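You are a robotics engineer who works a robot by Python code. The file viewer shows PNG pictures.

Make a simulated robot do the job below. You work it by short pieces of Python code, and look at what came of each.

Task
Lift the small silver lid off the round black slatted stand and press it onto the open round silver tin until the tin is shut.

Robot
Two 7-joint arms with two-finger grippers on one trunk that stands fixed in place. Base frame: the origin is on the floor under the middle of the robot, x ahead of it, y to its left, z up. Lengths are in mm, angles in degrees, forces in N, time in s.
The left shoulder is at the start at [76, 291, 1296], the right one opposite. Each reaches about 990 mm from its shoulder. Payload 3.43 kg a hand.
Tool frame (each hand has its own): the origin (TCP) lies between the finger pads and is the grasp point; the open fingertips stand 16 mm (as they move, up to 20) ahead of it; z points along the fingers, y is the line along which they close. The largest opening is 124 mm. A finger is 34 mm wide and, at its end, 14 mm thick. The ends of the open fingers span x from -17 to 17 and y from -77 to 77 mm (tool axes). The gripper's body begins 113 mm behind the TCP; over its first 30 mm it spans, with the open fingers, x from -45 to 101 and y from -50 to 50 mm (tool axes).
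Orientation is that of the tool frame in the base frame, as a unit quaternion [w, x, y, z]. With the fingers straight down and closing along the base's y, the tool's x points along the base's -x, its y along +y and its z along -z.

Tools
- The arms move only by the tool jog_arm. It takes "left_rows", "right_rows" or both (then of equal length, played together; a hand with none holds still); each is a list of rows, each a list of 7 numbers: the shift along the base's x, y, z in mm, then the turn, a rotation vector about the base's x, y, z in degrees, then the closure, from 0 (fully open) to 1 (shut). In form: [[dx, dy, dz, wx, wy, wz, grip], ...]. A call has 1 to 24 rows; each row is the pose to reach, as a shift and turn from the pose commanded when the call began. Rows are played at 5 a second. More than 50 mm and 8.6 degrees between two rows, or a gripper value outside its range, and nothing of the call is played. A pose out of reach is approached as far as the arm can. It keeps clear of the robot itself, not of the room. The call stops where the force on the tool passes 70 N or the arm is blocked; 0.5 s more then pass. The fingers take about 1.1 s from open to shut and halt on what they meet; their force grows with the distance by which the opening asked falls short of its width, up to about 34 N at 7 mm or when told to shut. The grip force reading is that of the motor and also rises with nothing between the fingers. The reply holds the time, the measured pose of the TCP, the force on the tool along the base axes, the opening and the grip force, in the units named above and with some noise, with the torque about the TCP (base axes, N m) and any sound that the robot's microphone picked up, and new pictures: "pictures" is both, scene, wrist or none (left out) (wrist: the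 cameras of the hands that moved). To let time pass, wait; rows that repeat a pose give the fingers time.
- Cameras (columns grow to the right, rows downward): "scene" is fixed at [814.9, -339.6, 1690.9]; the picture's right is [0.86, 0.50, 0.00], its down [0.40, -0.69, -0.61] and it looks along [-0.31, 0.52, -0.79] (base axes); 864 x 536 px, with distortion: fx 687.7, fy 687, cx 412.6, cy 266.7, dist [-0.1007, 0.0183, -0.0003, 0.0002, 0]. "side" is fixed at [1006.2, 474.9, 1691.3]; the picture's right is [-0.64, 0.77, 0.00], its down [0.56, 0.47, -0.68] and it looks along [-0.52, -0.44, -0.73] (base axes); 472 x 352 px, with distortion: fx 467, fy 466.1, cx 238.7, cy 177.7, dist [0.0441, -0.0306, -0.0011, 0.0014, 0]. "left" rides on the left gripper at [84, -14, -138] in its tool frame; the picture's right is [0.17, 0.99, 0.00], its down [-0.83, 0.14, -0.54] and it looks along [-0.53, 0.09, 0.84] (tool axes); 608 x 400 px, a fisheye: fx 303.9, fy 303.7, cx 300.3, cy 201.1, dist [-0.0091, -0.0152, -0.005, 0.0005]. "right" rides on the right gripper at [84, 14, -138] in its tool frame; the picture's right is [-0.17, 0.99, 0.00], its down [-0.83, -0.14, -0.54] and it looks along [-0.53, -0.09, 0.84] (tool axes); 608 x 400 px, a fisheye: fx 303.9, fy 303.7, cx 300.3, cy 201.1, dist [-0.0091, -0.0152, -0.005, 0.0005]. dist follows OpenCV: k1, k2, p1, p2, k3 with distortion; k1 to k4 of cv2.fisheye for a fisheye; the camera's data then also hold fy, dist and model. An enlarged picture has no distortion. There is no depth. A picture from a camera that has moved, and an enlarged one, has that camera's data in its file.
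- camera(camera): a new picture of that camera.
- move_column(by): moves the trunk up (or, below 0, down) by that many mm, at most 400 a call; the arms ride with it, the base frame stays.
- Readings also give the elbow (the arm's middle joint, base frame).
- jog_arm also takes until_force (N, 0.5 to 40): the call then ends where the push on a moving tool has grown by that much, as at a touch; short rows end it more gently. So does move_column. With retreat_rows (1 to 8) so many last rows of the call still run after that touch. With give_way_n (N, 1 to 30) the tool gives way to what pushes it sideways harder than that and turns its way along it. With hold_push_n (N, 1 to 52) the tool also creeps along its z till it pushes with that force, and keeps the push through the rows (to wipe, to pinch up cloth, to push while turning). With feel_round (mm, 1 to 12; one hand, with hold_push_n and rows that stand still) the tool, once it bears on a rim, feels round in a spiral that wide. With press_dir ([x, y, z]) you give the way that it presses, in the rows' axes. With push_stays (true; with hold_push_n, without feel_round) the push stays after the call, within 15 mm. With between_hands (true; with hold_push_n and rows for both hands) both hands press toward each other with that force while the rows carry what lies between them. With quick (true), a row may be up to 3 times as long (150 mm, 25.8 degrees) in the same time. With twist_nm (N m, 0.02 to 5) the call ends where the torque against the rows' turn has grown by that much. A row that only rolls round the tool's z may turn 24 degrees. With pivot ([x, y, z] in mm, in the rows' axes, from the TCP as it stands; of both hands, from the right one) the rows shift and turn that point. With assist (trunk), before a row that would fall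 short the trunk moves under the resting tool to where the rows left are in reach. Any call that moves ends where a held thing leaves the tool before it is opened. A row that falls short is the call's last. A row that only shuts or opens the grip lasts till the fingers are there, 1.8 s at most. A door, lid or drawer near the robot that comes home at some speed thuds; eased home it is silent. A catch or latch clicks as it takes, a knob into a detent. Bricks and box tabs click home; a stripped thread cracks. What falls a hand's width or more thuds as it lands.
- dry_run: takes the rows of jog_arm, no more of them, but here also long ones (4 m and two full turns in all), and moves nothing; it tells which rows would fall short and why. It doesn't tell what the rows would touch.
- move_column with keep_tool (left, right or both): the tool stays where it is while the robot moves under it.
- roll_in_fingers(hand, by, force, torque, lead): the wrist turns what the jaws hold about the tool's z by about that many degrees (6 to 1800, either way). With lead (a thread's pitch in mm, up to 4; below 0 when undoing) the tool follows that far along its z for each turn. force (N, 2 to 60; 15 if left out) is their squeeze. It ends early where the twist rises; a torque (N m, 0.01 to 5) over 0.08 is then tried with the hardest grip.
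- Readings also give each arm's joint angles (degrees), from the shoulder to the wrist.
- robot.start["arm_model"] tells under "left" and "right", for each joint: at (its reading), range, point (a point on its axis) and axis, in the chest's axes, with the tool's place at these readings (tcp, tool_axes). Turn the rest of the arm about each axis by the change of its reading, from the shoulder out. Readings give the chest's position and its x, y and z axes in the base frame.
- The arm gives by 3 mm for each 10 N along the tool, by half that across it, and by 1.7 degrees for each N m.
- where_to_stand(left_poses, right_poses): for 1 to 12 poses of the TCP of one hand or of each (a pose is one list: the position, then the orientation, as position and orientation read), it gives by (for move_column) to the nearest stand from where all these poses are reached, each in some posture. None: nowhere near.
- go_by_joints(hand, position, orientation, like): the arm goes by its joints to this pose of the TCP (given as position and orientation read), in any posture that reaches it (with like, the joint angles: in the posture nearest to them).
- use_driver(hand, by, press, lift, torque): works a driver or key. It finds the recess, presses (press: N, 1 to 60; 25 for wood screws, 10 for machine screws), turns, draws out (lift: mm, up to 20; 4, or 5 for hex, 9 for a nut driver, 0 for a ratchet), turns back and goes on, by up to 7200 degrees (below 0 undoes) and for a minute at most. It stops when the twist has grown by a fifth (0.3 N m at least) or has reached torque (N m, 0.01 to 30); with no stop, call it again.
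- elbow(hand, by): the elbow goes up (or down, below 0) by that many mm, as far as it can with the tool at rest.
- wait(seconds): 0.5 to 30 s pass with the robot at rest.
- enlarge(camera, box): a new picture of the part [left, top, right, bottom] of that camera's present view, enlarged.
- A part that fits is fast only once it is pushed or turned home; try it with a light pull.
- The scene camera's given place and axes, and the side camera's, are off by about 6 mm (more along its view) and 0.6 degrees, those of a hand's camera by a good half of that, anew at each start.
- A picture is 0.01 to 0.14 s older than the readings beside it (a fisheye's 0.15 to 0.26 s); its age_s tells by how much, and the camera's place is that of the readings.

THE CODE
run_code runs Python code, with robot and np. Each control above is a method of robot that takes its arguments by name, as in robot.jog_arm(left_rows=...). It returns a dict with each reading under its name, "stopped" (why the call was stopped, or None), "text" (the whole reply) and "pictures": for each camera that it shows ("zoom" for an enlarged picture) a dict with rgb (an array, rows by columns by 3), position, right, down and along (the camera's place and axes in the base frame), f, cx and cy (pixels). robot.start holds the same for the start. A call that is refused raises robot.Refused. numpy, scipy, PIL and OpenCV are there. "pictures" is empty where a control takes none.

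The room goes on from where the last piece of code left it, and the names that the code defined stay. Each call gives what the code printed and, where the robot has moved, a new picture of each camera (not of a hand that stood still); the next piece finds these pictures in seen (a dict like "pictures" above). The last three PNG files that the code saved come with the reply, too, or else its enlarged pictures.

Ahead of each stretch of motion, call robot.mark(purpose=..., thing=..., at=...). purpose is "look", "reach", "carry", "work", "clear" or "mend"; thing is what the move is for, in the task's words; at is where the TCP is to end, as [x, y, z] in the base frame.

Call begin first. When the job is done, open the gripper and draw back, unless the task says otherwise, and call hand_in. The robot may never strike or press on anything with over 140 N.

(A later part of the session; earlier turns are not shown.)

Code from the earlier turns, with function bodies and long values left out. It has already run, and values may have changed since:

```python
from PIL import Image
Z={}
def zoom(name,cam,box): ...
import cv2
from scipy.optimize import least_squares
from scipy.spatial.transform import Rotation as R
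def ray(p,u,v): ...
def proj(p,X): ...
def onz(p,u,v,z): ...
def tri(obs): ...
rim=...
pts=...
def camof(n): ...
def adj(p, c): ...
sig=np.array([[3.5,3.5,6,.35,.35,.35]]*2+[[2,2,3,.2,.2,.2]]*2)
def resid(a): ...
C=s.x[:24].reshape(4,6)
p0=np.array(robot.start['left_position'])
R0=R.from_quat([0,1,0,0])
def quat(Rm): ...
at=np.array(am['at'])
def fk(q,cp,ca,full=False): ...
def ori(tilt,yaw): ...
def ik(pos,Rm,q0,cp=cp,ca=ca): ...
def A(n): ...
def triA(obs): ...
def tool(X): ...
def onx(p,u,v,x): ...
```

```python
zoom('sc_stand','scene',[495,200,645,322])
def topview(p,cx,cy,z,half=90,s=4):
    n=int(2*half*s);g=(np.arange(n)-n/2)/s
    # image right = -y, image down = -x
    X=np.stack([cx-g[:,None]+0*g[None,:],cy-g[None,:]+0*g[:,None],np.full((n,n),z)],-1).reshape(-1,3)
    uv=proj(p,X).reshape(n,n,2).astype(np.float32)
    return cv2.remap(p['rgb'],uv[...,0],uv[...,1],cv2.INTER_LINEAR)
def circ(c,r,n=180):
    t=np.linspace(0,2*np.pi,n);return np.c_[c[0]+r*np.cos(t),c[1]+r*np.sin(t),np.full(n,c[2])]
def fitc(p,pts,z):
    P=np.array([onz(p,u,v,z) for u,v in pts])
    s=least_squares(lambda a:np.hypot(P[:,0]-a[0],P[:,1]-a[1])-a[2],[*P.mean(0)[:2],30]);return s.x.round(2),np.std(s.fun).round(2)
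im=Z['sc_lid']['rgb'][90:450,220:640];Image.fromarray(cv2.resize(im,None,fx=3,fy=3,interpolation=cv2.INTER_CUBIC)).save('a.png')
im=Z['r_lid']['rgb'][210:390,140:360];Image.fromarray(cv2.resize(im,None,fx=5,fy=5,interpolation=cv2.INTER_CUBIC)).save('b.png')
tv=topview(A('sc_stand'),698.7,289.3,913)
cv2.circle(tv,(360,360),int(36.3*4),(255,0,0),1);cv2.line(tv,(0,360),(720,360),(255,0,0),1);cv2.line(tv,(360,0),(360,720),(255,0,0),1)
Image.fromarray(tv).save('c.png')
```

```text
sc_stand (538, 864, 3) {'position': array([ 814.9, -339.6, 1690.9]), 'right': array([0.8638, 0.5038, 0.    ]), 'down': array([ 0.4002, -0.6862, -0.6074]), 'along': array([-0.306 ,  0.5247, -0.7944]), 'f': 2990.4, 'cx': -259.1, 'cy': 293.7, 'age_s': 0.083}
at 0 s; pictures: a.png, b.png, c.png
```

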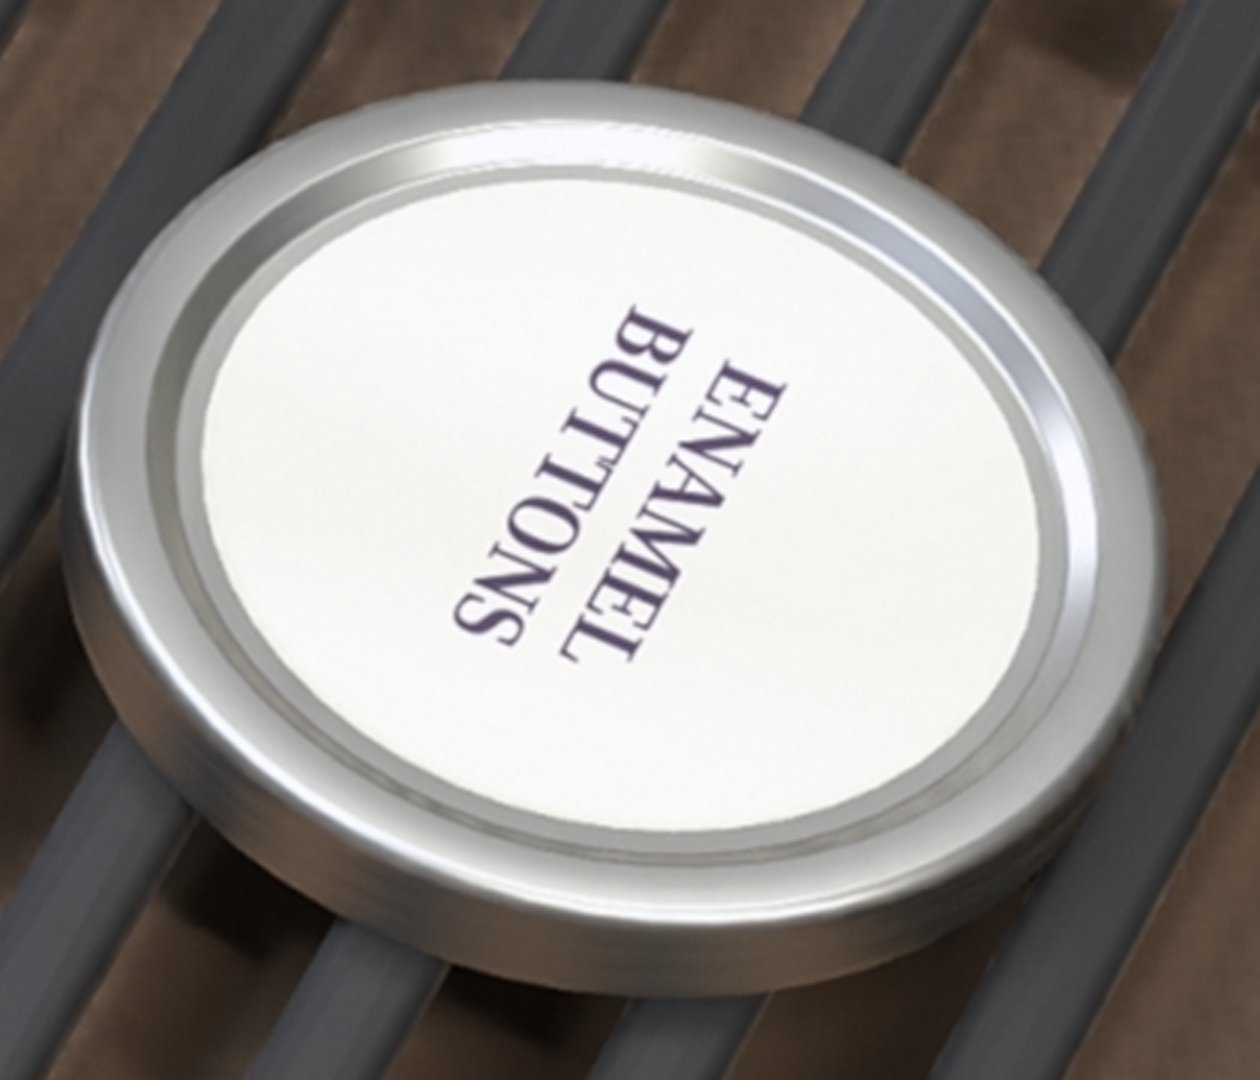

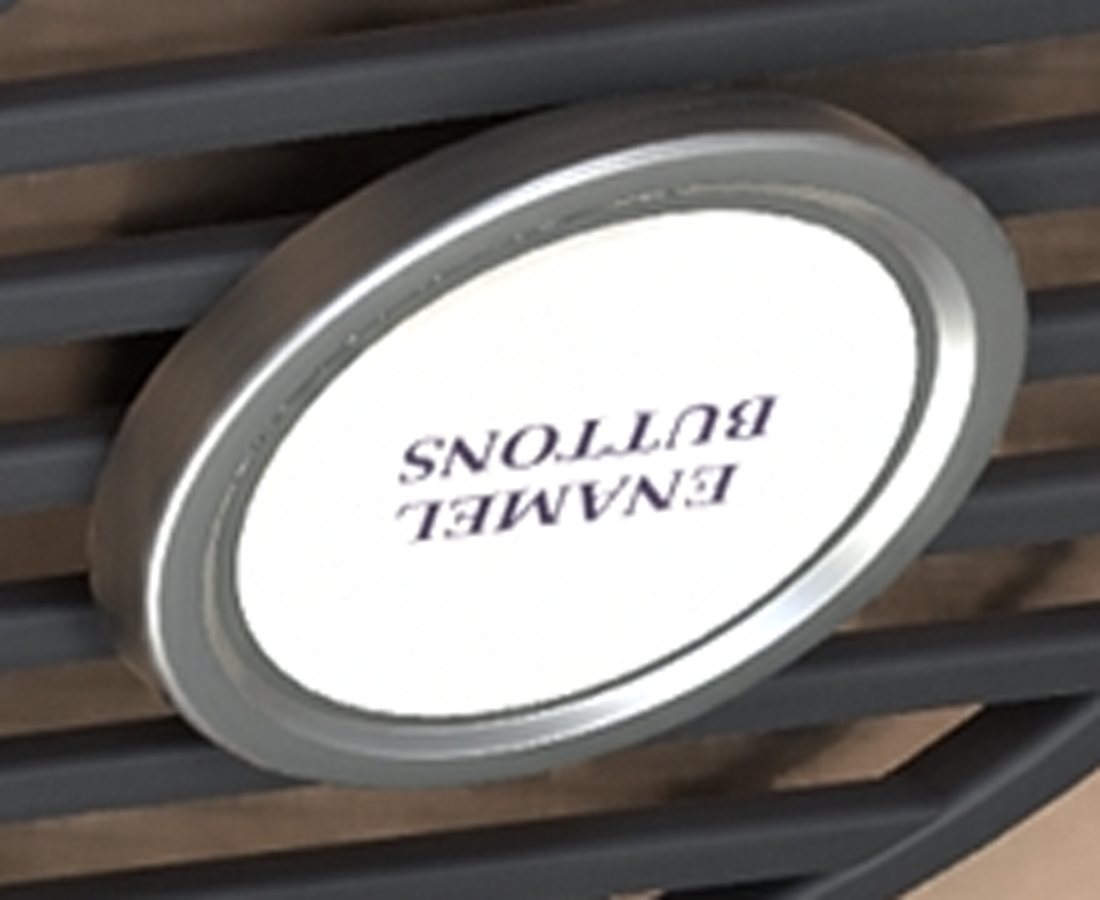

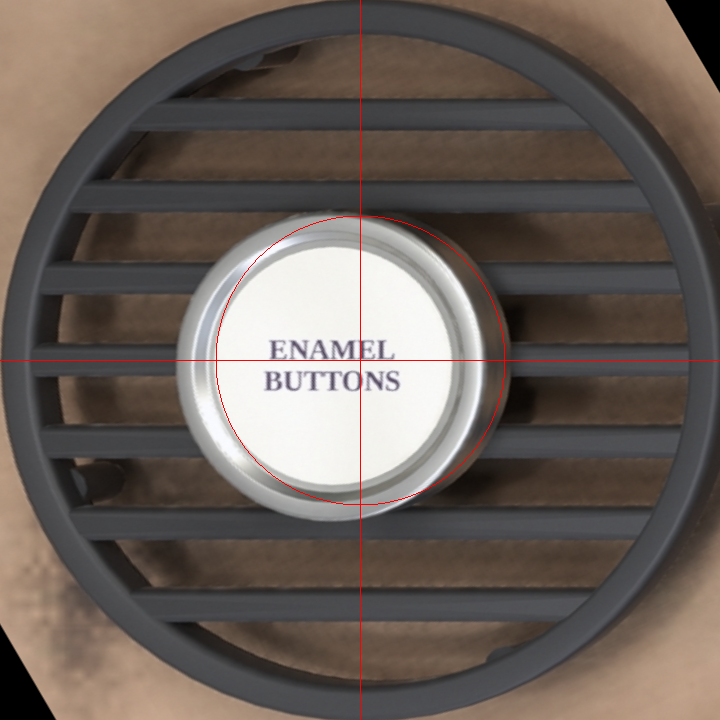

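```python
def rv(Rt,Rc): return np.degrees((Rt*Rc.inv()).as_rotvec())
for tilt in [18,20,22,25]:
  for y2 in [-13,-25]:
    way=[([680,295,990],-13),([701,289,935],-13),([701,289,970],-13),([820,76,975],y2),([824,75,920],y2),([790,85,1020],y2)]
    rows=[[*(np.array(t)-p0),*rv(ori(tilt,y),R0),0.2] for t,y in way]
    print(tilt,y2,robot.dry_run(left_rows=rows)['text'])
    q=at
    for t,y in way:
        q,e=ik(np.array(t),ori(tilt,y),q);
        if y2==-25:print('    ',q.round(),round(e,1))
bot=[(220+u/3,90+v/3) for u,v in [(68,600),(120,725),(190,812),(335,915),(445,962),(640,996),(770,990),(900,955),(1035,872)]]
top=[(220+u/3,90+v/3) for u,v in [(130,255),(280,133),(500,80),(630,82),(800,122),(900,165),(1040,270),(1115,365),(1160,490)]]
for z in [912,913,914]:print(z,fitc(A('sc_lid'),bot,z))
for z in [921,922,923,924]:print(z,fitc(A('sc_lid'),top,z))
bot=[(140+u/5,210+v/5) for u,v in [(88,560),(120,435),(180,345),(290,232),(400,165),(550,108),(700,86)]]
top=[(140+u/5,210+v/5) for u,v in [(1027,320),(1000,440),(930,540),(835,630),(680,725),(550,770),(400,790),(280,776)]]
for z in [911,912,913,914]:print(z,fitc(A('r_lid'),bot,z))
for z in [921,922,923,924]:print(z,fitc(A('r_lid'),top,z))
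```

```text
18 -13 every row is in reach
18 -25 every row is in reach
     [ 134.   37. -118.   93.  -59.    0.  133.] 0.0
     [ 128.   34. -119.   86.  -54.   -1.  130.] 0.0
     [ 132.   34. -118.   88.  -57.    1.  131.] 0.0
     [ 126.   -8. -137.   36.  -45.   34.  127.] 0.0
     [ 119.  -11. -142.   27.  -41.   35.  128.] 0.0
     [ 135.   -1. -133.   54.  -46.   28.  132.] 0.0
20 -13 every row is in reach
20 -25 every row is in reach
     [ 134.   39. -118.   95.  -57.   -2.  134.] 0.0
     [ 128.   35. -119.   89.  -52.   -4.  131.] 0.0
     [ 131.   36. -118.   90.  -55.   -2.  132.] 0.0
     [ 126.   -5. -130.   39.  -47.   27.  124.] 0.0
     [ 119.   -7. -134.   32.  -44.   28.  124.] 0.0
     [ 134.    2. -127.   57.  -49.   21.  129.] 0.0
22 -13 every row is in reach
22 -25 every row is in reach
     [ 134.   40. -117.   97.  -56.   -5.  134.] 0.0
     [ 128.   36. -119.   90.  -51.   -6.  131.] 0.0
     [ 131.   37. -118.   92.  -54.   -4.  132.] 0.0
     [ 125.   -2. -126.   44.  -48.   21.  123.] 0.0
     [ 119.   -4. -128.   37.  -44.   21.  122.] 0.0
     [ 132.    5. -122.   59.  -51.   16.  128.] 0.0
25 -13 every row is in reach
25 -25 every row is in reach
     [ 134.   42. -117.  100.  -54.   -8.  134.] 0.0
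     [ 127.   38. -119.   93.  -48.  -10.  131.] 0.0
     [ 131.   39. -118.   95.  -51.   -8.  132.] 0.0
     [ 125.    2. -121.   49.  -47.   14.  123.] 0.0
     [ 119.   -0. -123.   44.  -44.   13.  121.] 0.0
     [ 131.    8. -118.   63.  -50.   10.  127.] 0.0
912 (array([698.24, 290.52,  38.44]), np.float64(0.12))
913 (array([698.39, 289.7 ,  38.39]), np.float64(0.12))
914 (array([698.54, 288.88,  38.34]), np.float64(0.12))
921 (array([698.47, 289.75,  38.79]), np.float64(0.18))
922 (array([698.62, 288.92,  38.74]), np.float64(0.18))
923 (array([698.78, 288.1 ,  38.69]), np.float64(0.18))
924 (array([698.93, 287.28,  38.64]), np.float64(0.18))
911 (array([701.18, 291.05,  38.2 ]), np.float64(0.27))
912 (array([700.33, 290.14,  38.11]), np.float64(0.27))
913 (array([699.47, 289.23,  38.02]), np.float64(0.27))
914 (array([698.62, 288.32,  37.93]), np.float64(0.27))
921 (array([700.2 , 289.41,  38.15]), np.float64(0.13))
922 (array([699.33, 288.48,  38.06]), np.float64(0.13))
923 (array([698.46, 287.55,  37.97]), np.float64(0.13))
924 (array([697.59, 286.62,  37.88]), np.float64(0.13))
at 0 s; pictures: scene, side
```

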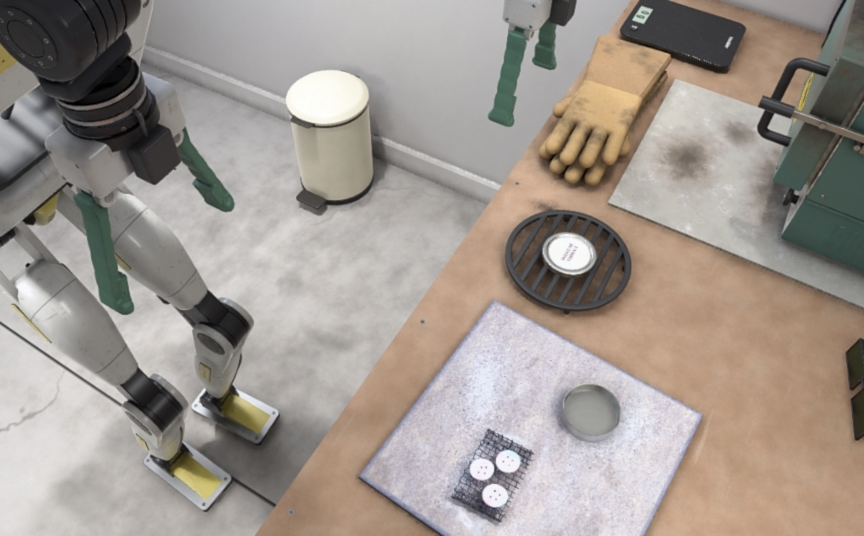

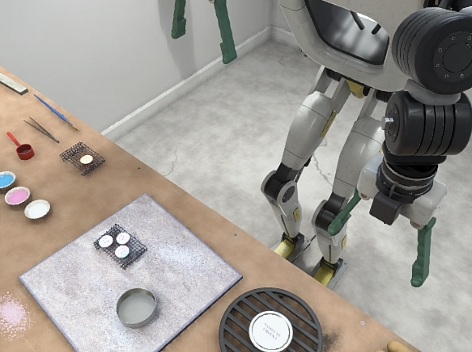

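```python
cmd={'p':p0.copy(),'R':R0,'g':0.0}
def show(r):
    print({k:r[k] for k in r if k.startswith('left') or k in('stopped','time_s','chest position')})
def rows_to(p,Rt,g,n,smooth=True):
    d=np.array(p)-cmd['p'];w=rv(Rt,cmd['R']);rows=[]
    for i in range(1,n+1):
        s=i/n
        if smooth:s=s*s*(3-2*s)
        rows.append([*(d*s),*(w*s),cmd['g']+(g-cmd['g'])*s])
    return [[float(a) for a in r] for r in rows]
def go(p,Rt,g,n,smooth=True,**kw):
    r=robot.jog_arm(left_rows=rows_to(p,Rt,g,n,smooth),**kw)
    cmd.update(p=np.array(p,float),R=Rt,g=g);return r
Rg=ori(22,-13)
robot.mark(purpose='reach',thing='small silver lid',at=[701.5,288.7,936])
r=go([696,290,966],Rg,0.22,9);show(r)
r1=r
```

```text
{'stopped': None, 'time_s': 2.2, 'left_position': [696.3, 289.9, 968.6], 'left_orientation': [0.188, 0.111, 0.976, -0.02], 'left_force': [0.9, -0.1, 0.7], 'left_ft_torque': [0.02, -0.01, -0.02], 'left_gripper_width': 97.0, 'left_finger_force': 0.0, 'left_joint angles': [133.7, 36.1, -122.9, 93.1, -50.5, -3.2, 133.8], 'left_elbow': [393.6, 493.9, 1373.9], "left joints allow a turn about the tool's z of": [310.0, -40.0], 'chest position': [59.4, 0.6, 1305.3]}
at 2 s; pictures: scene, left, side
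```

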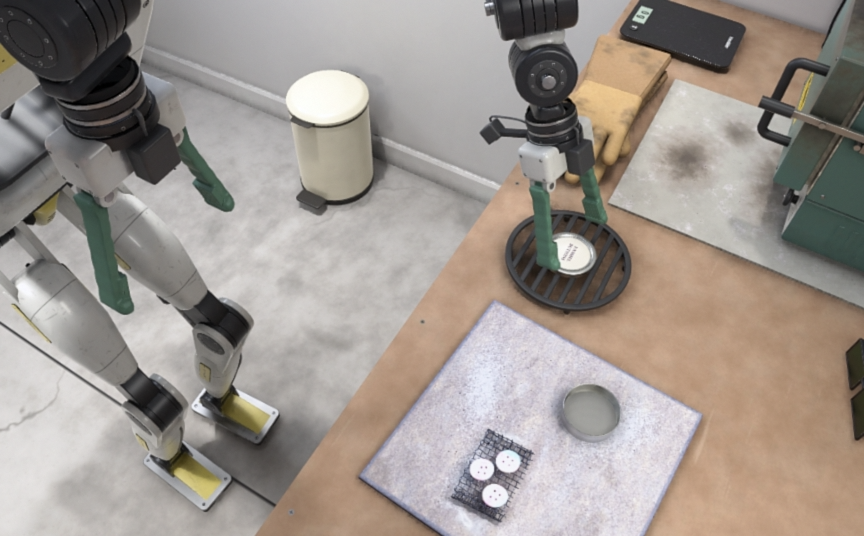

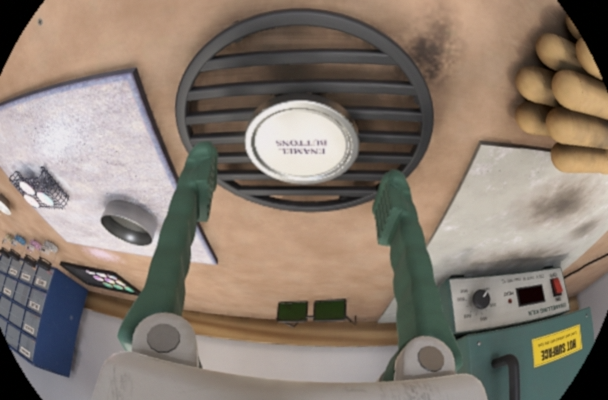

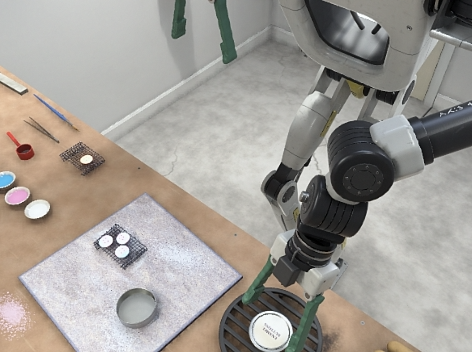

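```python
def pose(r):
    w,x,y,z=r['left_orientation'];return np.array(r['left_position']),R.from_quat([x,y,z,w])
zoom('l_tin2','left',[90,190,170,255])
zoom('l_lid2','left',[175,70,425,230])
zoom('sc_lid2','scene',[520,195,620,285])
zoom('si_lid2','side',[232,272,325,352])
pt,Rt=pose(r1)
def tips(pt,Rt,w):
    y=w/2+7.3;z=-108+np.sqrt(121.4**2-(y-37)**2)
    return np.array([pt+Rt.apply([x,s*y,z]) for s in(-1,1) for x in(10,-10)])
def overlay(n,curves=(),spheres=(),k=1,p=None):
    p=p or A(n);im=cv2.resize(p['rgb'],None,fx=k,fy=k,interpolation=cv2.INTER_CUBIC)
    for c in curves:
        for u,v in proj(p,c):cv2.circle(im,(int(((u+.5)*k-.5)*16),int(((v+.5)*k-.5)*16)),12,(255,0,0),-1,cv2.LINE_AA,4)
    for c in spheres:
        u,v=proj(p,c)[0];cv2.circle(im,(int(u*k),int(v*k)),int(k*7*p['f']/((c-p['position'])@p['along'])),(255,255,0),1,cv2.LINE_AA)
    Image.fromarray(im).save('o_'+n+'.png')
for n,k in [('l_lid2',2),('sc_lid2',1),('si_lid2',2)]:
    overlay(n,[circ([698.7,289.3,921.7],38.2,60),circ([698.7,289.3,913],38.2,60),circ([698.7,289.3,921.2],29.3,60)],tips(pt,Rt,97),k)
```

```text
l_tin2 (608, 608, 3) {'position': array([ 567. ,  306.5, 1064.3]), 'right': array([ 0.0729,  0.9955, -0.0601]), 'down': array([0.5871, 0.0058, 0.8095]), 'along': array([ 0.8062, -0.0942, -0.5841]), 'f': 1546.5, 'cx': 1316.7, 'cy': 169.1, 'age_s': 0.229}
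l_lid2 (608, 608, 3) {'position': array([ 567. ,  306.5, 1064.3]), 'right': array([ 0.0729,  0.9955, -0.0601]), 'down': array([0.5871, 0.0058, 0.8095]), 'along': array([ 0.8062, -0.0942, -0.5841]), 'f': 645.0, 'cx': 304.7, 'cy': 430.7, 'age_s': 0.229}
sc_lid2 (538, 864, 3) {'position': array([ 814.9, -339.6, 1690.9]), 'right': array([0.8638, 0.5038, 0.    ]), 'down': array([ 0.4002, -0.6862, -0.6074]), 'along': array([-0.306 ,  0.5247, -0.7944]), 'f': 4062.6, 'cx': -504.9, 'cy': 428.2, 'age_s': 0.085}
si_lid2 (351, 472, 3) {'position': array([1006.2,  474.9, 1691.3]), 'right': array([-0.644,  0.765,  0.   ]), 'down': array([ 0.5597,  0.4712, -0.6816]), 'along': array([-0.5215, -0.439 , -0.7317]), 'f': 2056.1, 'cx': 61.5, 'cy': -414.9, 'age_s': 0.076}
at 2 s; pictures: o_l_lid2.png, o_sc_lid2.png, o_si_lid2.png
```

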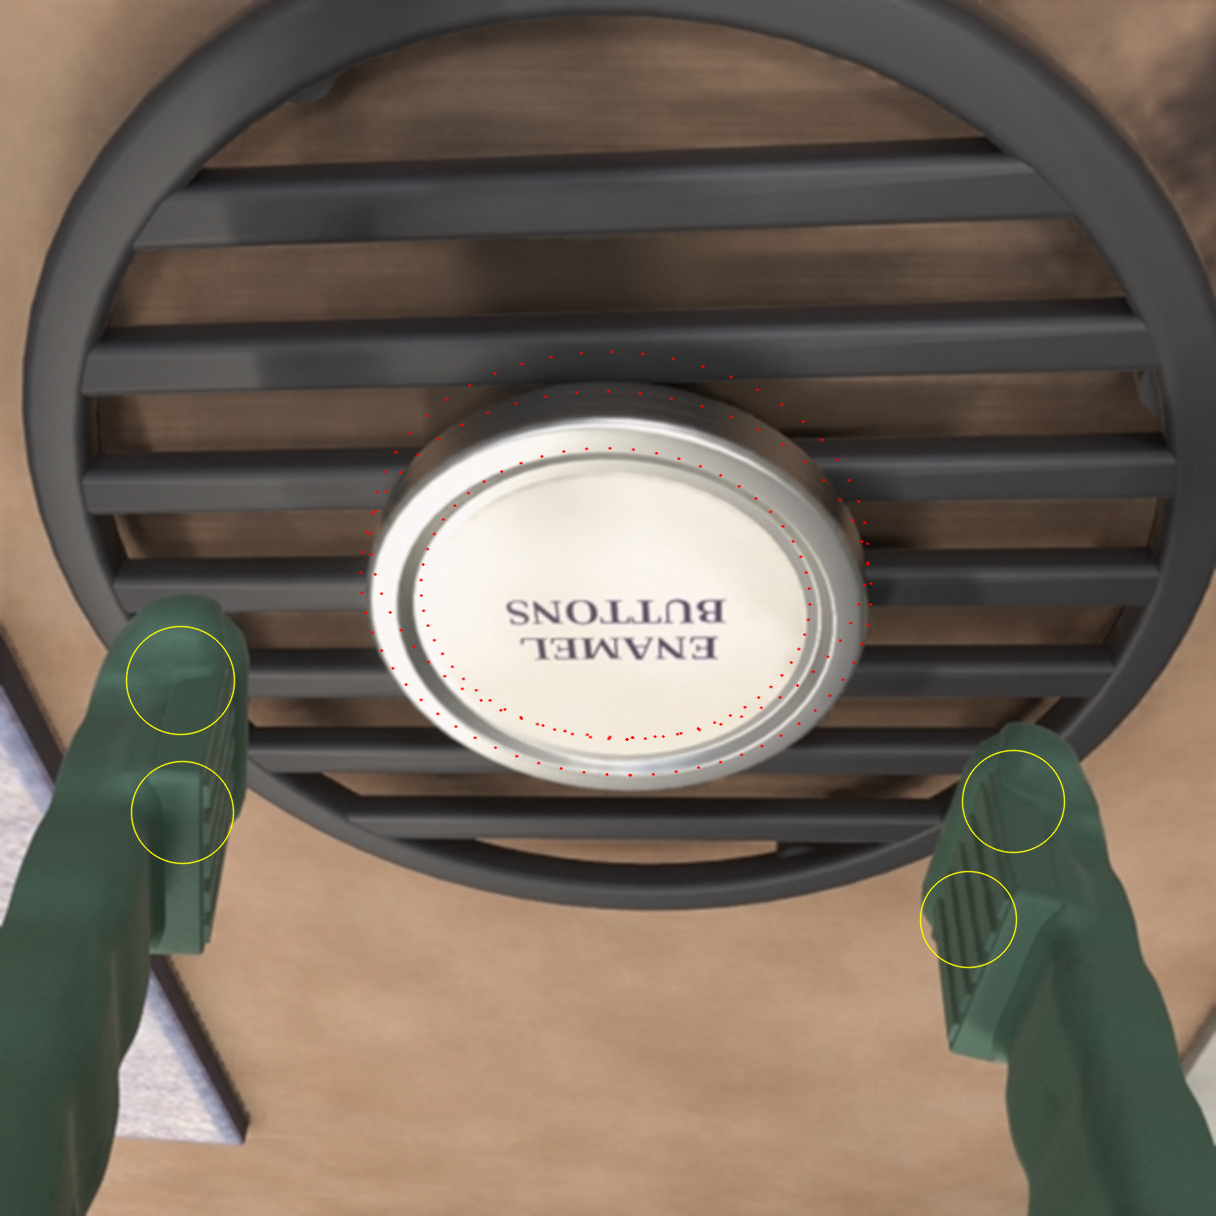

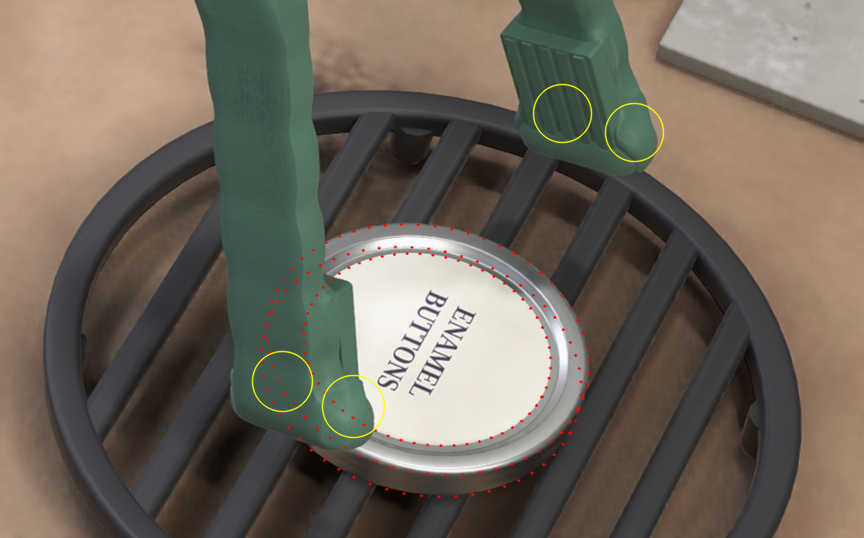

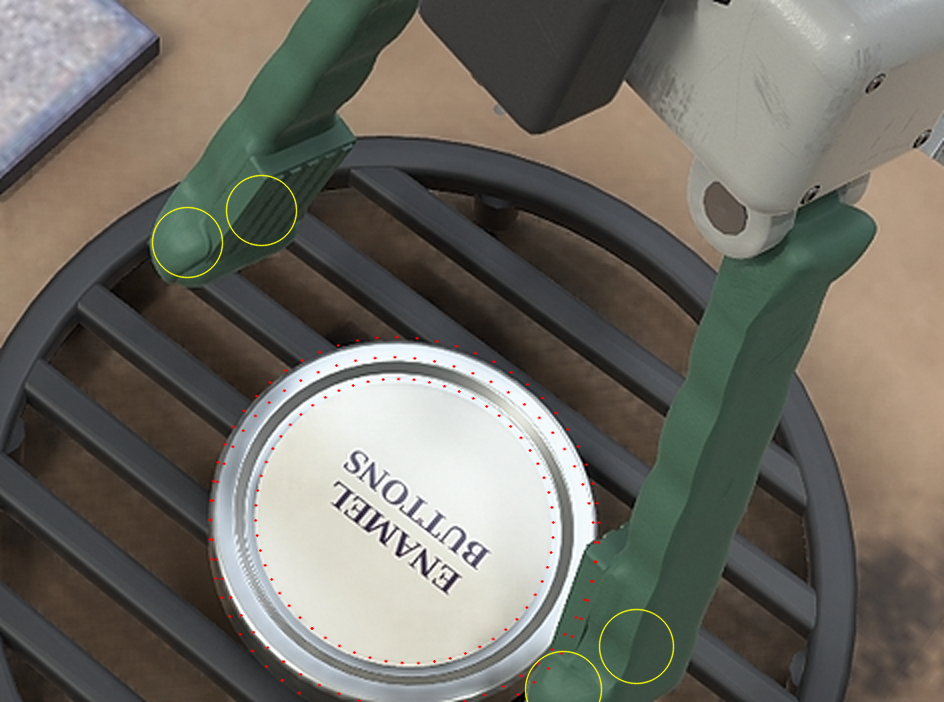

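```python
def textpt(n,c=(698.7,289.3,921),p=None):
    p=p or A(n);tv=cv2.cvtColor(topview(p,*c,half=30,s=6),cv2.COLOR_RGB2GRAY)
    m=cv2.matchTemplate(tv,TM,cv2.TM_CCOEFF_NORMED);_,mx,_,loc=cv2.minMaxLoc(m)
    du=loc[0]-100;dv=loc[1]-125
    X=np.array([c[0]-dv/6,c[1]-du/6,c[2]]);return (n,*proj(p,X)[0]),mx,X
lab=[(220+u/3,90+v/3) for u,v in [(202,450),(260,300),(400,208),(570,180),(800,237),(960,365),(1038,550),(990,700),(850,802),(680,832),(480,790),(290,650)]]
cl,e=fitc(A('sc_lid'),lab,921);print(cl,e)
ref=cv2.cvtColor(topview(A('sc_lid'),cl[0],cl[1],921,half=30,s=6),cv2.COLOR_RGB2GRAY);TM=ref[125:235,100:260]
obs=[]
for n in ['sc_lid','si_lid','l_lid','r_lid','l_lid2']:
    o,mx,X=textpt(n);print(o,round(mx,2),X.round(1));obs.append(o)
pts['lid']=obs
rr=robot.camera(camera='left');print(rr['text'],rr['pictures']['left']['position'])
zoom('l_tile2','left',[0,50,230,280])
Image.fromarray(Z['l_tin2']['rgb']).save('a.png')
```

```text
[698.77 289.44  29.23] 0.36
('sc_lid', np.float64(426.50056606240196), np.float64(256.3417286028407)) 0.99 [698.7 289.5 921. ]
('si_lid', np.float64(238.99475519711675), np.float64(221.69432003972076)) 0.96 [699.5 289.5 921. ]
('l_lid', np.float64(307.8116827452585), np.float64(319.68536535775945)) 0.98 [700.2 289.3 921. ]
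('r_lid', np.float64(253.73801725156648), np.float64(304.19775726699277)) 0.96 [699.4 288.3 921. ]
('l_lid2', np.float64(307.2521300331883), np.float64(315.21291031592955)) 0.95 [703.  289.1 921. ]
taken [ 567.   306.5 1064.3]
l_tile2 (608, 608, 3) {'position': array([ 567. ,  306.5, 1064.3]), 'right': array([ 0.0729,  0.9955, -0.0601]), 'down': array([0.5871, 0.0058, 0.8095]), 'along': array([ 0.8062, -0.0942, -0.5841]), 'f': 234.1, 'cx': 501.8, 'cy': 501.8, 'age_s': 0.229}
at 2 s; pictures: l_tile2.png, a.png
```

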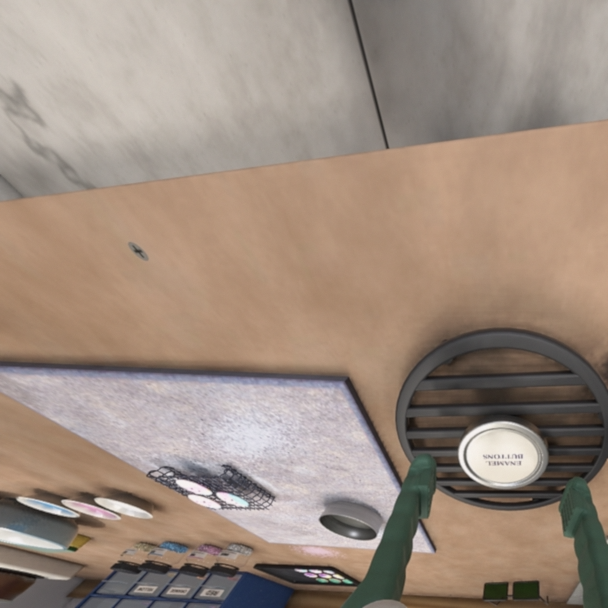

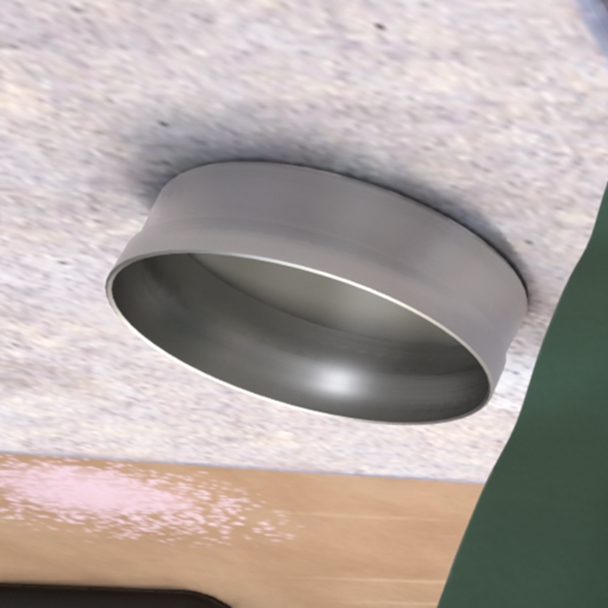

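```python
rim['l_tin2']=[(106,288),(125,261),(190,250),(290,262),(390,297),(460,342),(492,390),(470,416),(410,424),(310,410),(210,373),(135,328)]
pts.pop('tin',None)
pts['screw'].append(('l_tile2',138,251));pts['cA'].append(('l_tile2',345,381))
pts['cD']=[('sc_tile',748,287.5),('l_lid2',121.5,572.5)]
pr0=np.array(robot.start['right_position'])
def pose_h(r,h):
    w,x,y,z=r[h+'_orientation'];return np.array(r[h+'_position']),R.from_quat([x,y,z,w])
HP={'L0':(*pose_h(robot.start,'left'),124),'R0':(*pose_h(robot.start,'right'),124),'L1':(pt,Rt,97)}
pads=[('L0',1,1,'sc_f2',326,230),('L0',1,1,'l_f2',256,279),('L0',-1,1,'sc_f2',503,286),('L0',-1,1,'l_f2',162,483),('L0',-1,1,'si_f2',178,150),
('L0',1,-1,'l_f1',376,318),('L0',-1,-1,'l_f1',388,548),('R0',1,1,'sc_fr2',231,179),('R0',-1,1,'sc_fr2',426,269),('R0',-1,-1,'si_fr',100,83),('R0',1,-1,'si_fr',146,60),('R0',-1,1,'si_fr',332,195),
('R0',1,1,'r_tile',318,71),('R0',-1,1,'r_tile',311,190),
('L1',1,-1,'l_lid2',100.5,386),('L1',-1,-1,'l_lid2',101.5,475.5),('L1',1,1,'l_lid2',505.5,448.5),('L1',-1,1,'l_lid2',475.5,526),
('L1',1,1,'sc_lid2',501,34),('L1',-1,1,'sc_lid2',587,58),('L1',-1,-1,'sc_lid2',352,283),('L1',-1,-1,'si_lid2',137.5,86.5),('L1',1,-1,'si_lid2',177.5,69.5)]
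names=list(pts)
def resid(a,verbose=False):
    C=a[:24].reshape(4,6);tin=a[24:28];pp=a[28:33];X=a[33:].reshape(-1,3);r=list((C/sig).ravel())
    PA={n:adj(Z[n],C[camof(n)]) for n in Z}
    for k,x in zip(names,X):
        for n,u,v in pts[k]:
            p=PA[n];sc=p['f']/((x-p['position'])@p['along'])
            e=proj(p,x)[0]-[u,v];r+=list(e/max(0.8,(0.3 if k=='lid' else 0.7)*sc))
            if verbose:print(k,n,(e/sc).round(1))
    for h,sx,sy,n,u,v in pads:
        P,Rr,w=HP[h];y,z=(pp[1],pp[2]) if w==124 else (pp[3],pp[4])
        x=P+Rr.apply([sx*pp[0],sy*y,z]);p=PA[n];sc=p['f']/((x-p['position'])@p['along'])
        e=(proj(p,x)[0]-[u,v])/sc;r+=list(e/0.5)
        if verbose:print(h,n,e.round(1))
    for n,pl in rim.items():
        P=np.array([onz(PA[n],u,v,tin[2]) for u,v in pl]);e=np.hypot(P[:,0]-tin[0],P[:,1]-tin[1])-tin[3];r+=list(e/0.7)
        if verbose:print(n,e.round(1))
    zz=X[[names.index(k) for k in('cA','cB','cC','cD')],2];r+=list((zz-zz.mean())/.3)
    return np.array(r)
a0=np.r_[np.zeros(24),817,76,924,35,12.5,54,-21,44,-19,np.concatenate([tri(pts[k])[0] for k in names])]
s=least_squares(resid,a0,loss='soft_l1',f_scale=2);C=s.x[:24].reshape(4,6);print(C.round(2),s.cost)
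sd=np.sqrt(np.diag(np.linalg.inv(s.jac.T@s.jac)))
print('tin',s.x[24:28].round(1),sd[24:28].round(1),'pad',s.x[28:33].round(1))
for k,x,e in zip(names,s.x[33:].reshape(-1,3),sd[33:].reshape(-1,3)):print(k,x.round(1),e.round(1))
_=resid(s.x,True)
```

```text
[[ 1.82 -0.36  2.03 -0.33 -0.34  0.05]
 [-1.92 -2.86 -7.31 -0.04  0.16 -0.06]
 [-0.03  2.13 -7.7  -0.1   0.05 -0.01]
 [ 3.74  5.39  0.33 -0.09  0.09 -0.08]] 60.17095184544283
tin [818.   78.  930.8  34.7] [0.5 0.4 0.7 0.1] pad [ 12.1  55.5 -25.1  45.9 -21.5]
lid [700.5 289.8 926.9] [0.4 0.3 1. ]
cA [639.5 177.3 908.1] [0.5 0.5 0.9]
cB [ 614.7 -127.3  908.4] [0.7 0.7 0.9]
cC [ 918.3 -151.   908.2] [1.  0.9 0.9]
screw [570.3  99.8 901.3] [0.6 0.7 1.3]
b1 [758.5 -30.6 929. ] [0.7 0.6 1. ]
b2 [736.8 -54.2 929.2] [0.7 0.6 1. ]
b3 [763.8 -74.2 929.1] [0.7 0.6 1. ]
cD [942.4 151.4 908.4] [0.9 0.7 0.9]
lid sc_lid [0.1 0.2]
lid si_lid [-0.1 -0.3]
lid l_lid [-0.1  0.2]
lid r_lid [ 0.1 -0.1]
lid l_lid2 [ 0.4 -0.1]
cA sc_tile [-0.3 -0.9]
cA si_tile [0.5 0.4]
cA l_tile [-0.2  0.6]
cA r_tile [-0.2  0.2]
cA l_tile2 [-0.7  0.3]
cB sc_tile [-0.2  0.5]
cB si_tile [-0.7 -0.5]
cB l_tile [ 0.6 -0.9]
cB r_tile [0.5 0.2]
cC si_tile [0.2 0.7]
cC l_tile [-1.4  0.3]
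cC r_tile [ 0.4 -0.1]
screw sc_tile [0.5 0.6]
screw si_tile [-0.1  0.4]
screw l_tile [1.3 0.3]
screw l_tile2 [-2.  0.]
b1 sc_tile [ 0.4 -0. ]
b1 si_tile [ 0.4 -0.3]
b1 l_tile [0. 0.]
b1 r_but [-0.3 -0. ]
b2 sc_tile [-0.  -0.3]
b2 si_tile [ 0.1 -0.1]
b2 l_tile [0.2 0.1]
b2 r_but [-0.5  0.2]
b3 sc_tile [ 0.6 -0.1]
b3 si_tile [ 0.2 -0. ]
b3 l_tile [-0.1 -0.3]
b3 r_but [-0.2  0. ]
cD sc_tile [0.2 0.2]
cD l_lid2 [ 0.1 -1. ]
L0 sc_f2 [-0.3 -0.3]
L0 l_f2 [ 0.1 -0.2]
L0 sc_f2 [-1.1 -0.3]
L0 l_f2 [ 0.3 -0.4]
L0 si_f2 [ 0.1 -0.5]
L0 l_f1 [ 0.4 -0.7]
L0 l_f1 [ 0.3 -0.9]
R0 sc_fr2 [ 0.6 -0.2]
R0 sc_fr2 [ 0.2 -0.1]
R0 si_fr [0.  0.6]
R0 si_fr [ 0.5 -0.4]
R0 si_fr [ 0.3 -0.8]
R0 r_tile [-0.   0.3]
R0 r_tile [ 0.3 -0.1]
L1 l_lid2 [-0.2  0.9]
L1 l_lid2 [-0.4  0.5]
L1 l_lid2 [-0.6 -0.2]
L1 l_lid2 [-1.   0.1]
L1 sc_lid2 [ 0.1 -0. ]
L1 sc_lid2 [ 0.6 -0.3]
L1 sc_lid2 [0.1 0. ]
L1 si_lid2 [-1.7  0.8]
L1 si_lid2 [-0.  -0.2]
sc_tin [-0.   0.   0.1  0.2  0.2  0.5  0.6  0.4  0.2  0.5 -0.2 -0.3  0.2 -0.6]
si_tin [ 0.3  0.6  0.5  0.5  0.   0.   0.6  0.6  0.1 -0.7 -0.2 -0.1]
l_tin [ 0.  -0.2 -0.4 -0.5 -0.9 -0.7 -0.   0.7  0.3  0.  -0.2]
l_tin2 [ 0.5  0.6  0.4  0.6 -0.2 -1.5 -0.7  0.1 -0.  -0.4 -1.8 -0.7]
at 2 s; pictures: none, as the robot has not moved
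```

```python
def Bm(p): return np.c_[p['right'],p['down'],p['along']]
c0=robot.start['pictures']['left'];P0,RR0=pose(robot.start)
off=RR0.inv().apply(c0['position']-P0);Rc=RR0.inv()*R.from_matrix(Bm(c0));print(off,Rt.inv().apply(Z['l_lid2']['position']-pt))
def hand_from_cam(p):
    Rh=R.from_matrix(Bm(p))*Rc.inv();return p['position']-Rh.apply(off),Rh
ph,Rh=hand_from_cam(Z['l_lid2']);print(ph,rv(Rh,Rg))
HP['L1']=(ph,Rh,97)
s=least_squares(resid,s.x,loss='soft_l1',f_scale=2);C=s.x[:24].reshape(4,6);print(C.round(2),s.cost)
print('tin',s.x[24:28].round(1),'pad',s.x[28:33].round(1))
for k,x in zip(names,s.x[33:].reshape(-1,3)):print(k,x.round(1))
L=s.x[33:36].copy();TIN=s.x[24:28].copy();BA=s.x.copy()
for n,k in [('l_lid2',2),('sc_lid2',1),('si_lid2',2)]:
    overlay(n,[circ(L+[0,0,.6],38,60),circ(L-[0,0,8],38,60),circ(L,29.1,60)],tips(ph,Rh,97),k)
```

```text
[  83.          -13.22317328 -138.42672317] [  84.92968437  -12.53368091 -137.04888017]
[695.29325575 290.89800372 966.71297094] [0.28445499 0.11320773 0.00286985]
[[ 1.71  0.47  5.13 -0.31 -0.33 -0.  ]
 [-0.89  0.11 -5.29  0.06  0.13 -0.14]
 [ 0.18  0.24 -7.01 -0.16  0.14 -0.05]
 [ 4.    4.17  2.2  -0.1   0.15 -0.12]] 50.155616260379006
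tin [817.5  79.  929.3  34.7] pad [ 12.1  55.9 -22.9  46.  -21.3]
lid [699.9 290.4 925.3]
cA [639.1 177.9 906.5]
cB [ 614.6 -126.4  906.8]
cC [ 917.9 -149.8  906.6]
screw [570.2 100.3 899.7]
b1 [758.1 -29.7 927.4]
b2 [736.4 -53.3 927.5]
b3 [763.5 -73.3 927.4]
cD [941.7 152.4 906.8]
at 2 s; pictures: o_l_lid2.png, o_sc_lid2.png, o_si_lid2.png
```

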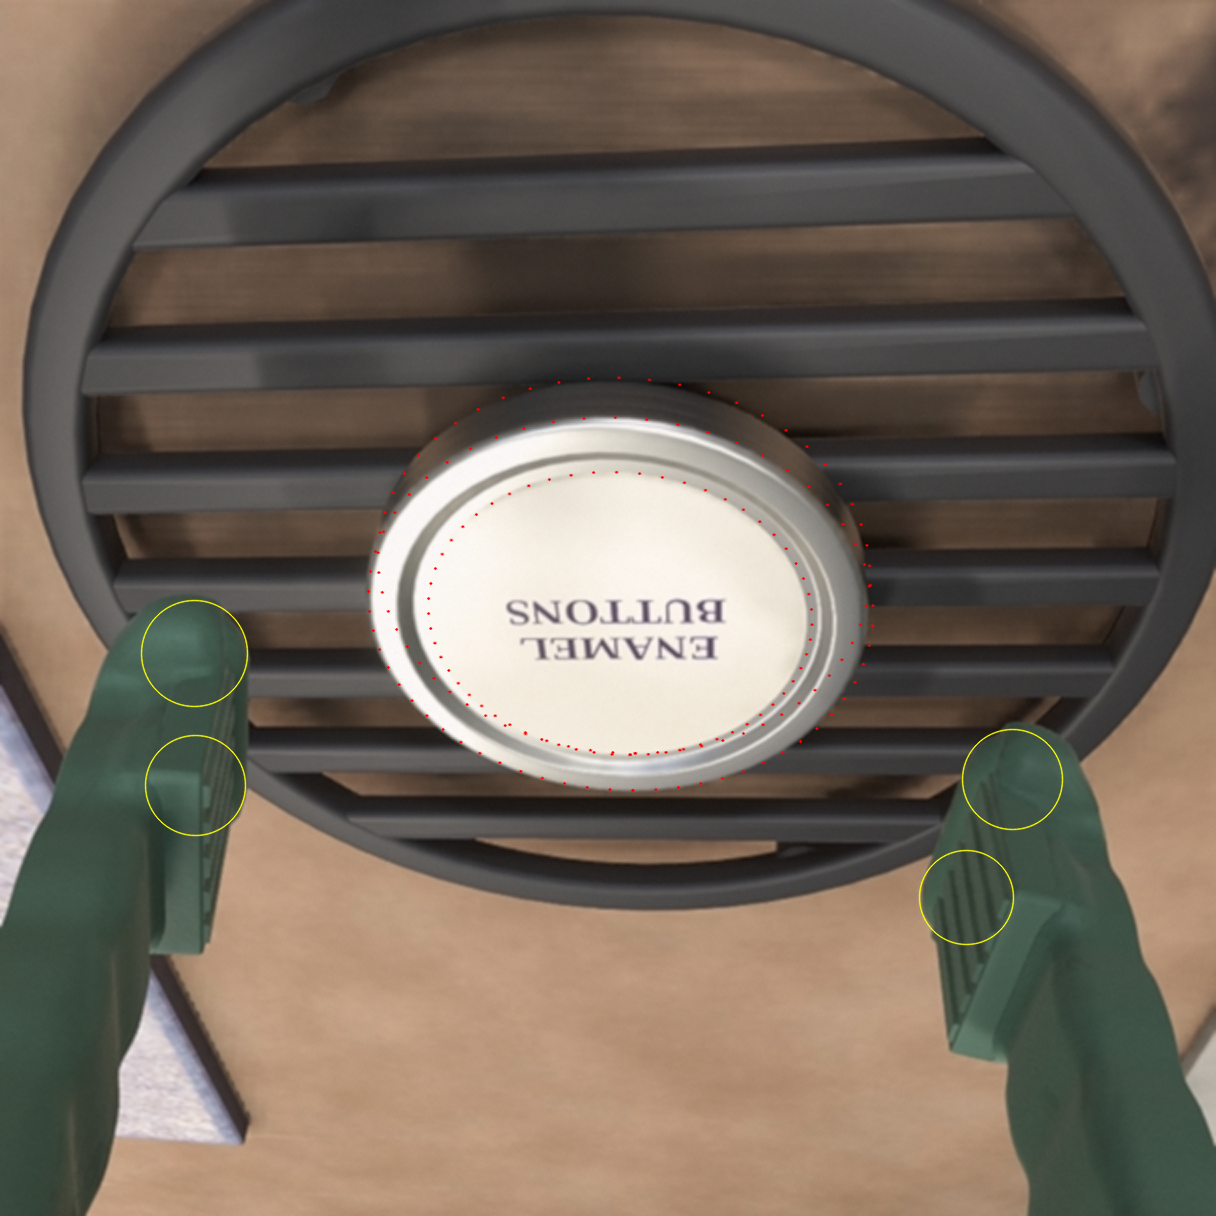

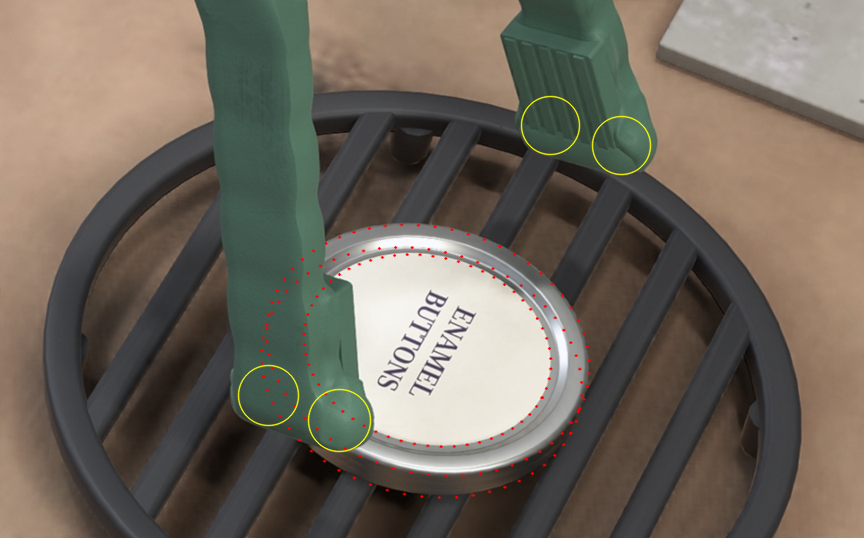

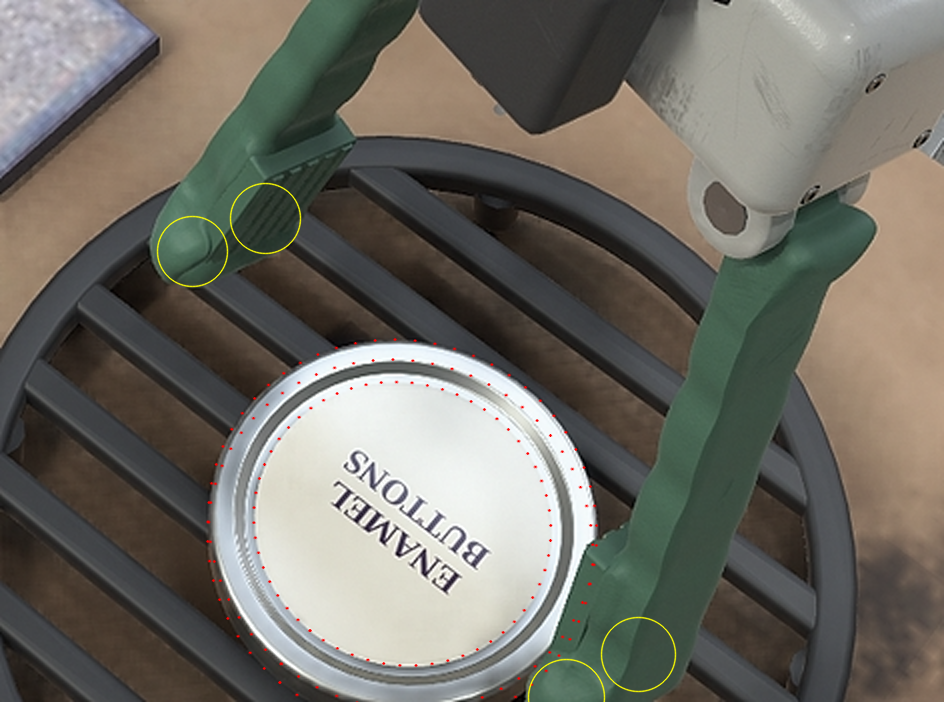

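```python
robot.mark(purpose='reach',thing='small silver lid',at=[703,289.5,939])
way=[[699,289.8,960],[702,289.6,952],[703,289.5,946],[703,289.5,943],[703,289.5,941.5],[703,289.5,940.5],[703,289.5,939.6],[703,289.5,938.8],[703,289.5,938.0]]
gs=[.24,.27]+[.29]*7
rows=[[*map(float,np.array(w)-cmd['p']),0,0,0,g] for w,g in zip(way,gs)]
r=robot.jog_arm(left_rows=rows,until_force=2.5);print(r['text'])
cmd.update(p=np.array(way[-1],float),g=.29)
zoom('l_lid3','left',[175,90,425,260]);zoom('sc_lid3','scene',[525,210,615,295]);zoom('si_lid3','side',[232,282,325,352])
print(hand_from_cam(Z['l_lid3'])[0])
```

```text
time_s: 4.9
left_position: [703.3, 290.1, 939.5]
left_orientation: [0.189, 0.111, 0.975, -0.023]
left_force: [-0.1, 0.3, -0.7]
left_ft_torque: [-0.01, 0.0, 0.0]
left_gripper_width: 87.7
left_finger_force: 0.1
left_joint angles: [130.2, 35.4, -122.7, 90.3, -48.3, -4.3, 132.1]
left_elbow: [403.1, 489.9, 1355.0]
right_position: [418.4, -111.2, 1200.8]
right_orientation: [0.0, 0.0, 1.0, 0.0]
right_force: [0.2, -0.7, -0.5]
right_ft_torque: [0.0, 0.0, 0.0]
right_gripper_width: 124.0
right_finger_force: 0.1
right_joint angles: [153.9, 20.7, -90.8, 118.5, -83.6, 35.8, -170.4]
right_elbow: [373.8, -397.0, 1519.8]
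left joints allow a turn about the tool's z of: [310.0, -50.0]
trunk travel left (down, up): [-452.0, 138.0]
chest position: [59.4, 0.6, 1305.2]
chest axes: [[0.8882, 0.0, -0.4595], [0.0, 1.0, 0.0], [0.4595, 0.0, 0.8882]]
stopped in row 9 (left hand): the force on the tool changed by as much as was asked; the commanded pose now lies on the row's line, as far along as the tool got
l_lid3 (608, 608, 3) {'position': array([ 574.5,  305.4, 1037.1]), 'right': array([ 0.0729,  0.9953, -0.063 ]), 'down': array([0.5863, 0.0083, 0.8101]), 'along': array([ 0.8069, -0.096 , -0.5829]), 'f': 659.4, 'cx': 304.7, 'cy': 370.1, 'age_s': 0.238}
sc_lid3 (538, 864, 3) {'position': array([ 814.9, -339.6, 1690.9]), 'right': array([0.8638, 0.5038, 0.    ]), 'down': array([ 0.4002, -0.6862, -0.6074]), 'along': array([-0.306 ,  0.5247, -0.7944]), 'f': 4303.6, 'cx': -559.9, 'cy': 358.5, 'age_s': 0.095}
si_lid3 (351, 472, 3) {'position': array([1006.2,  474.9, 1691.3]), 'right': array([-0.644,  0.765,  0.   ]), 'down': array([ 0.5597,  0.4712, -0.6816]), 'along': array([-0.5215, -0.439 , -0.7317]), 'f': 2351.2, 'cx': 36.6, 'cy': -524.7, 'age_s': 0.086}
[702.89934812 289.50610072 939.69978764]
at 5 s; pictures: scene, left, side, l_lid3.png, sc_lid3.png, si_lid3.png
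```

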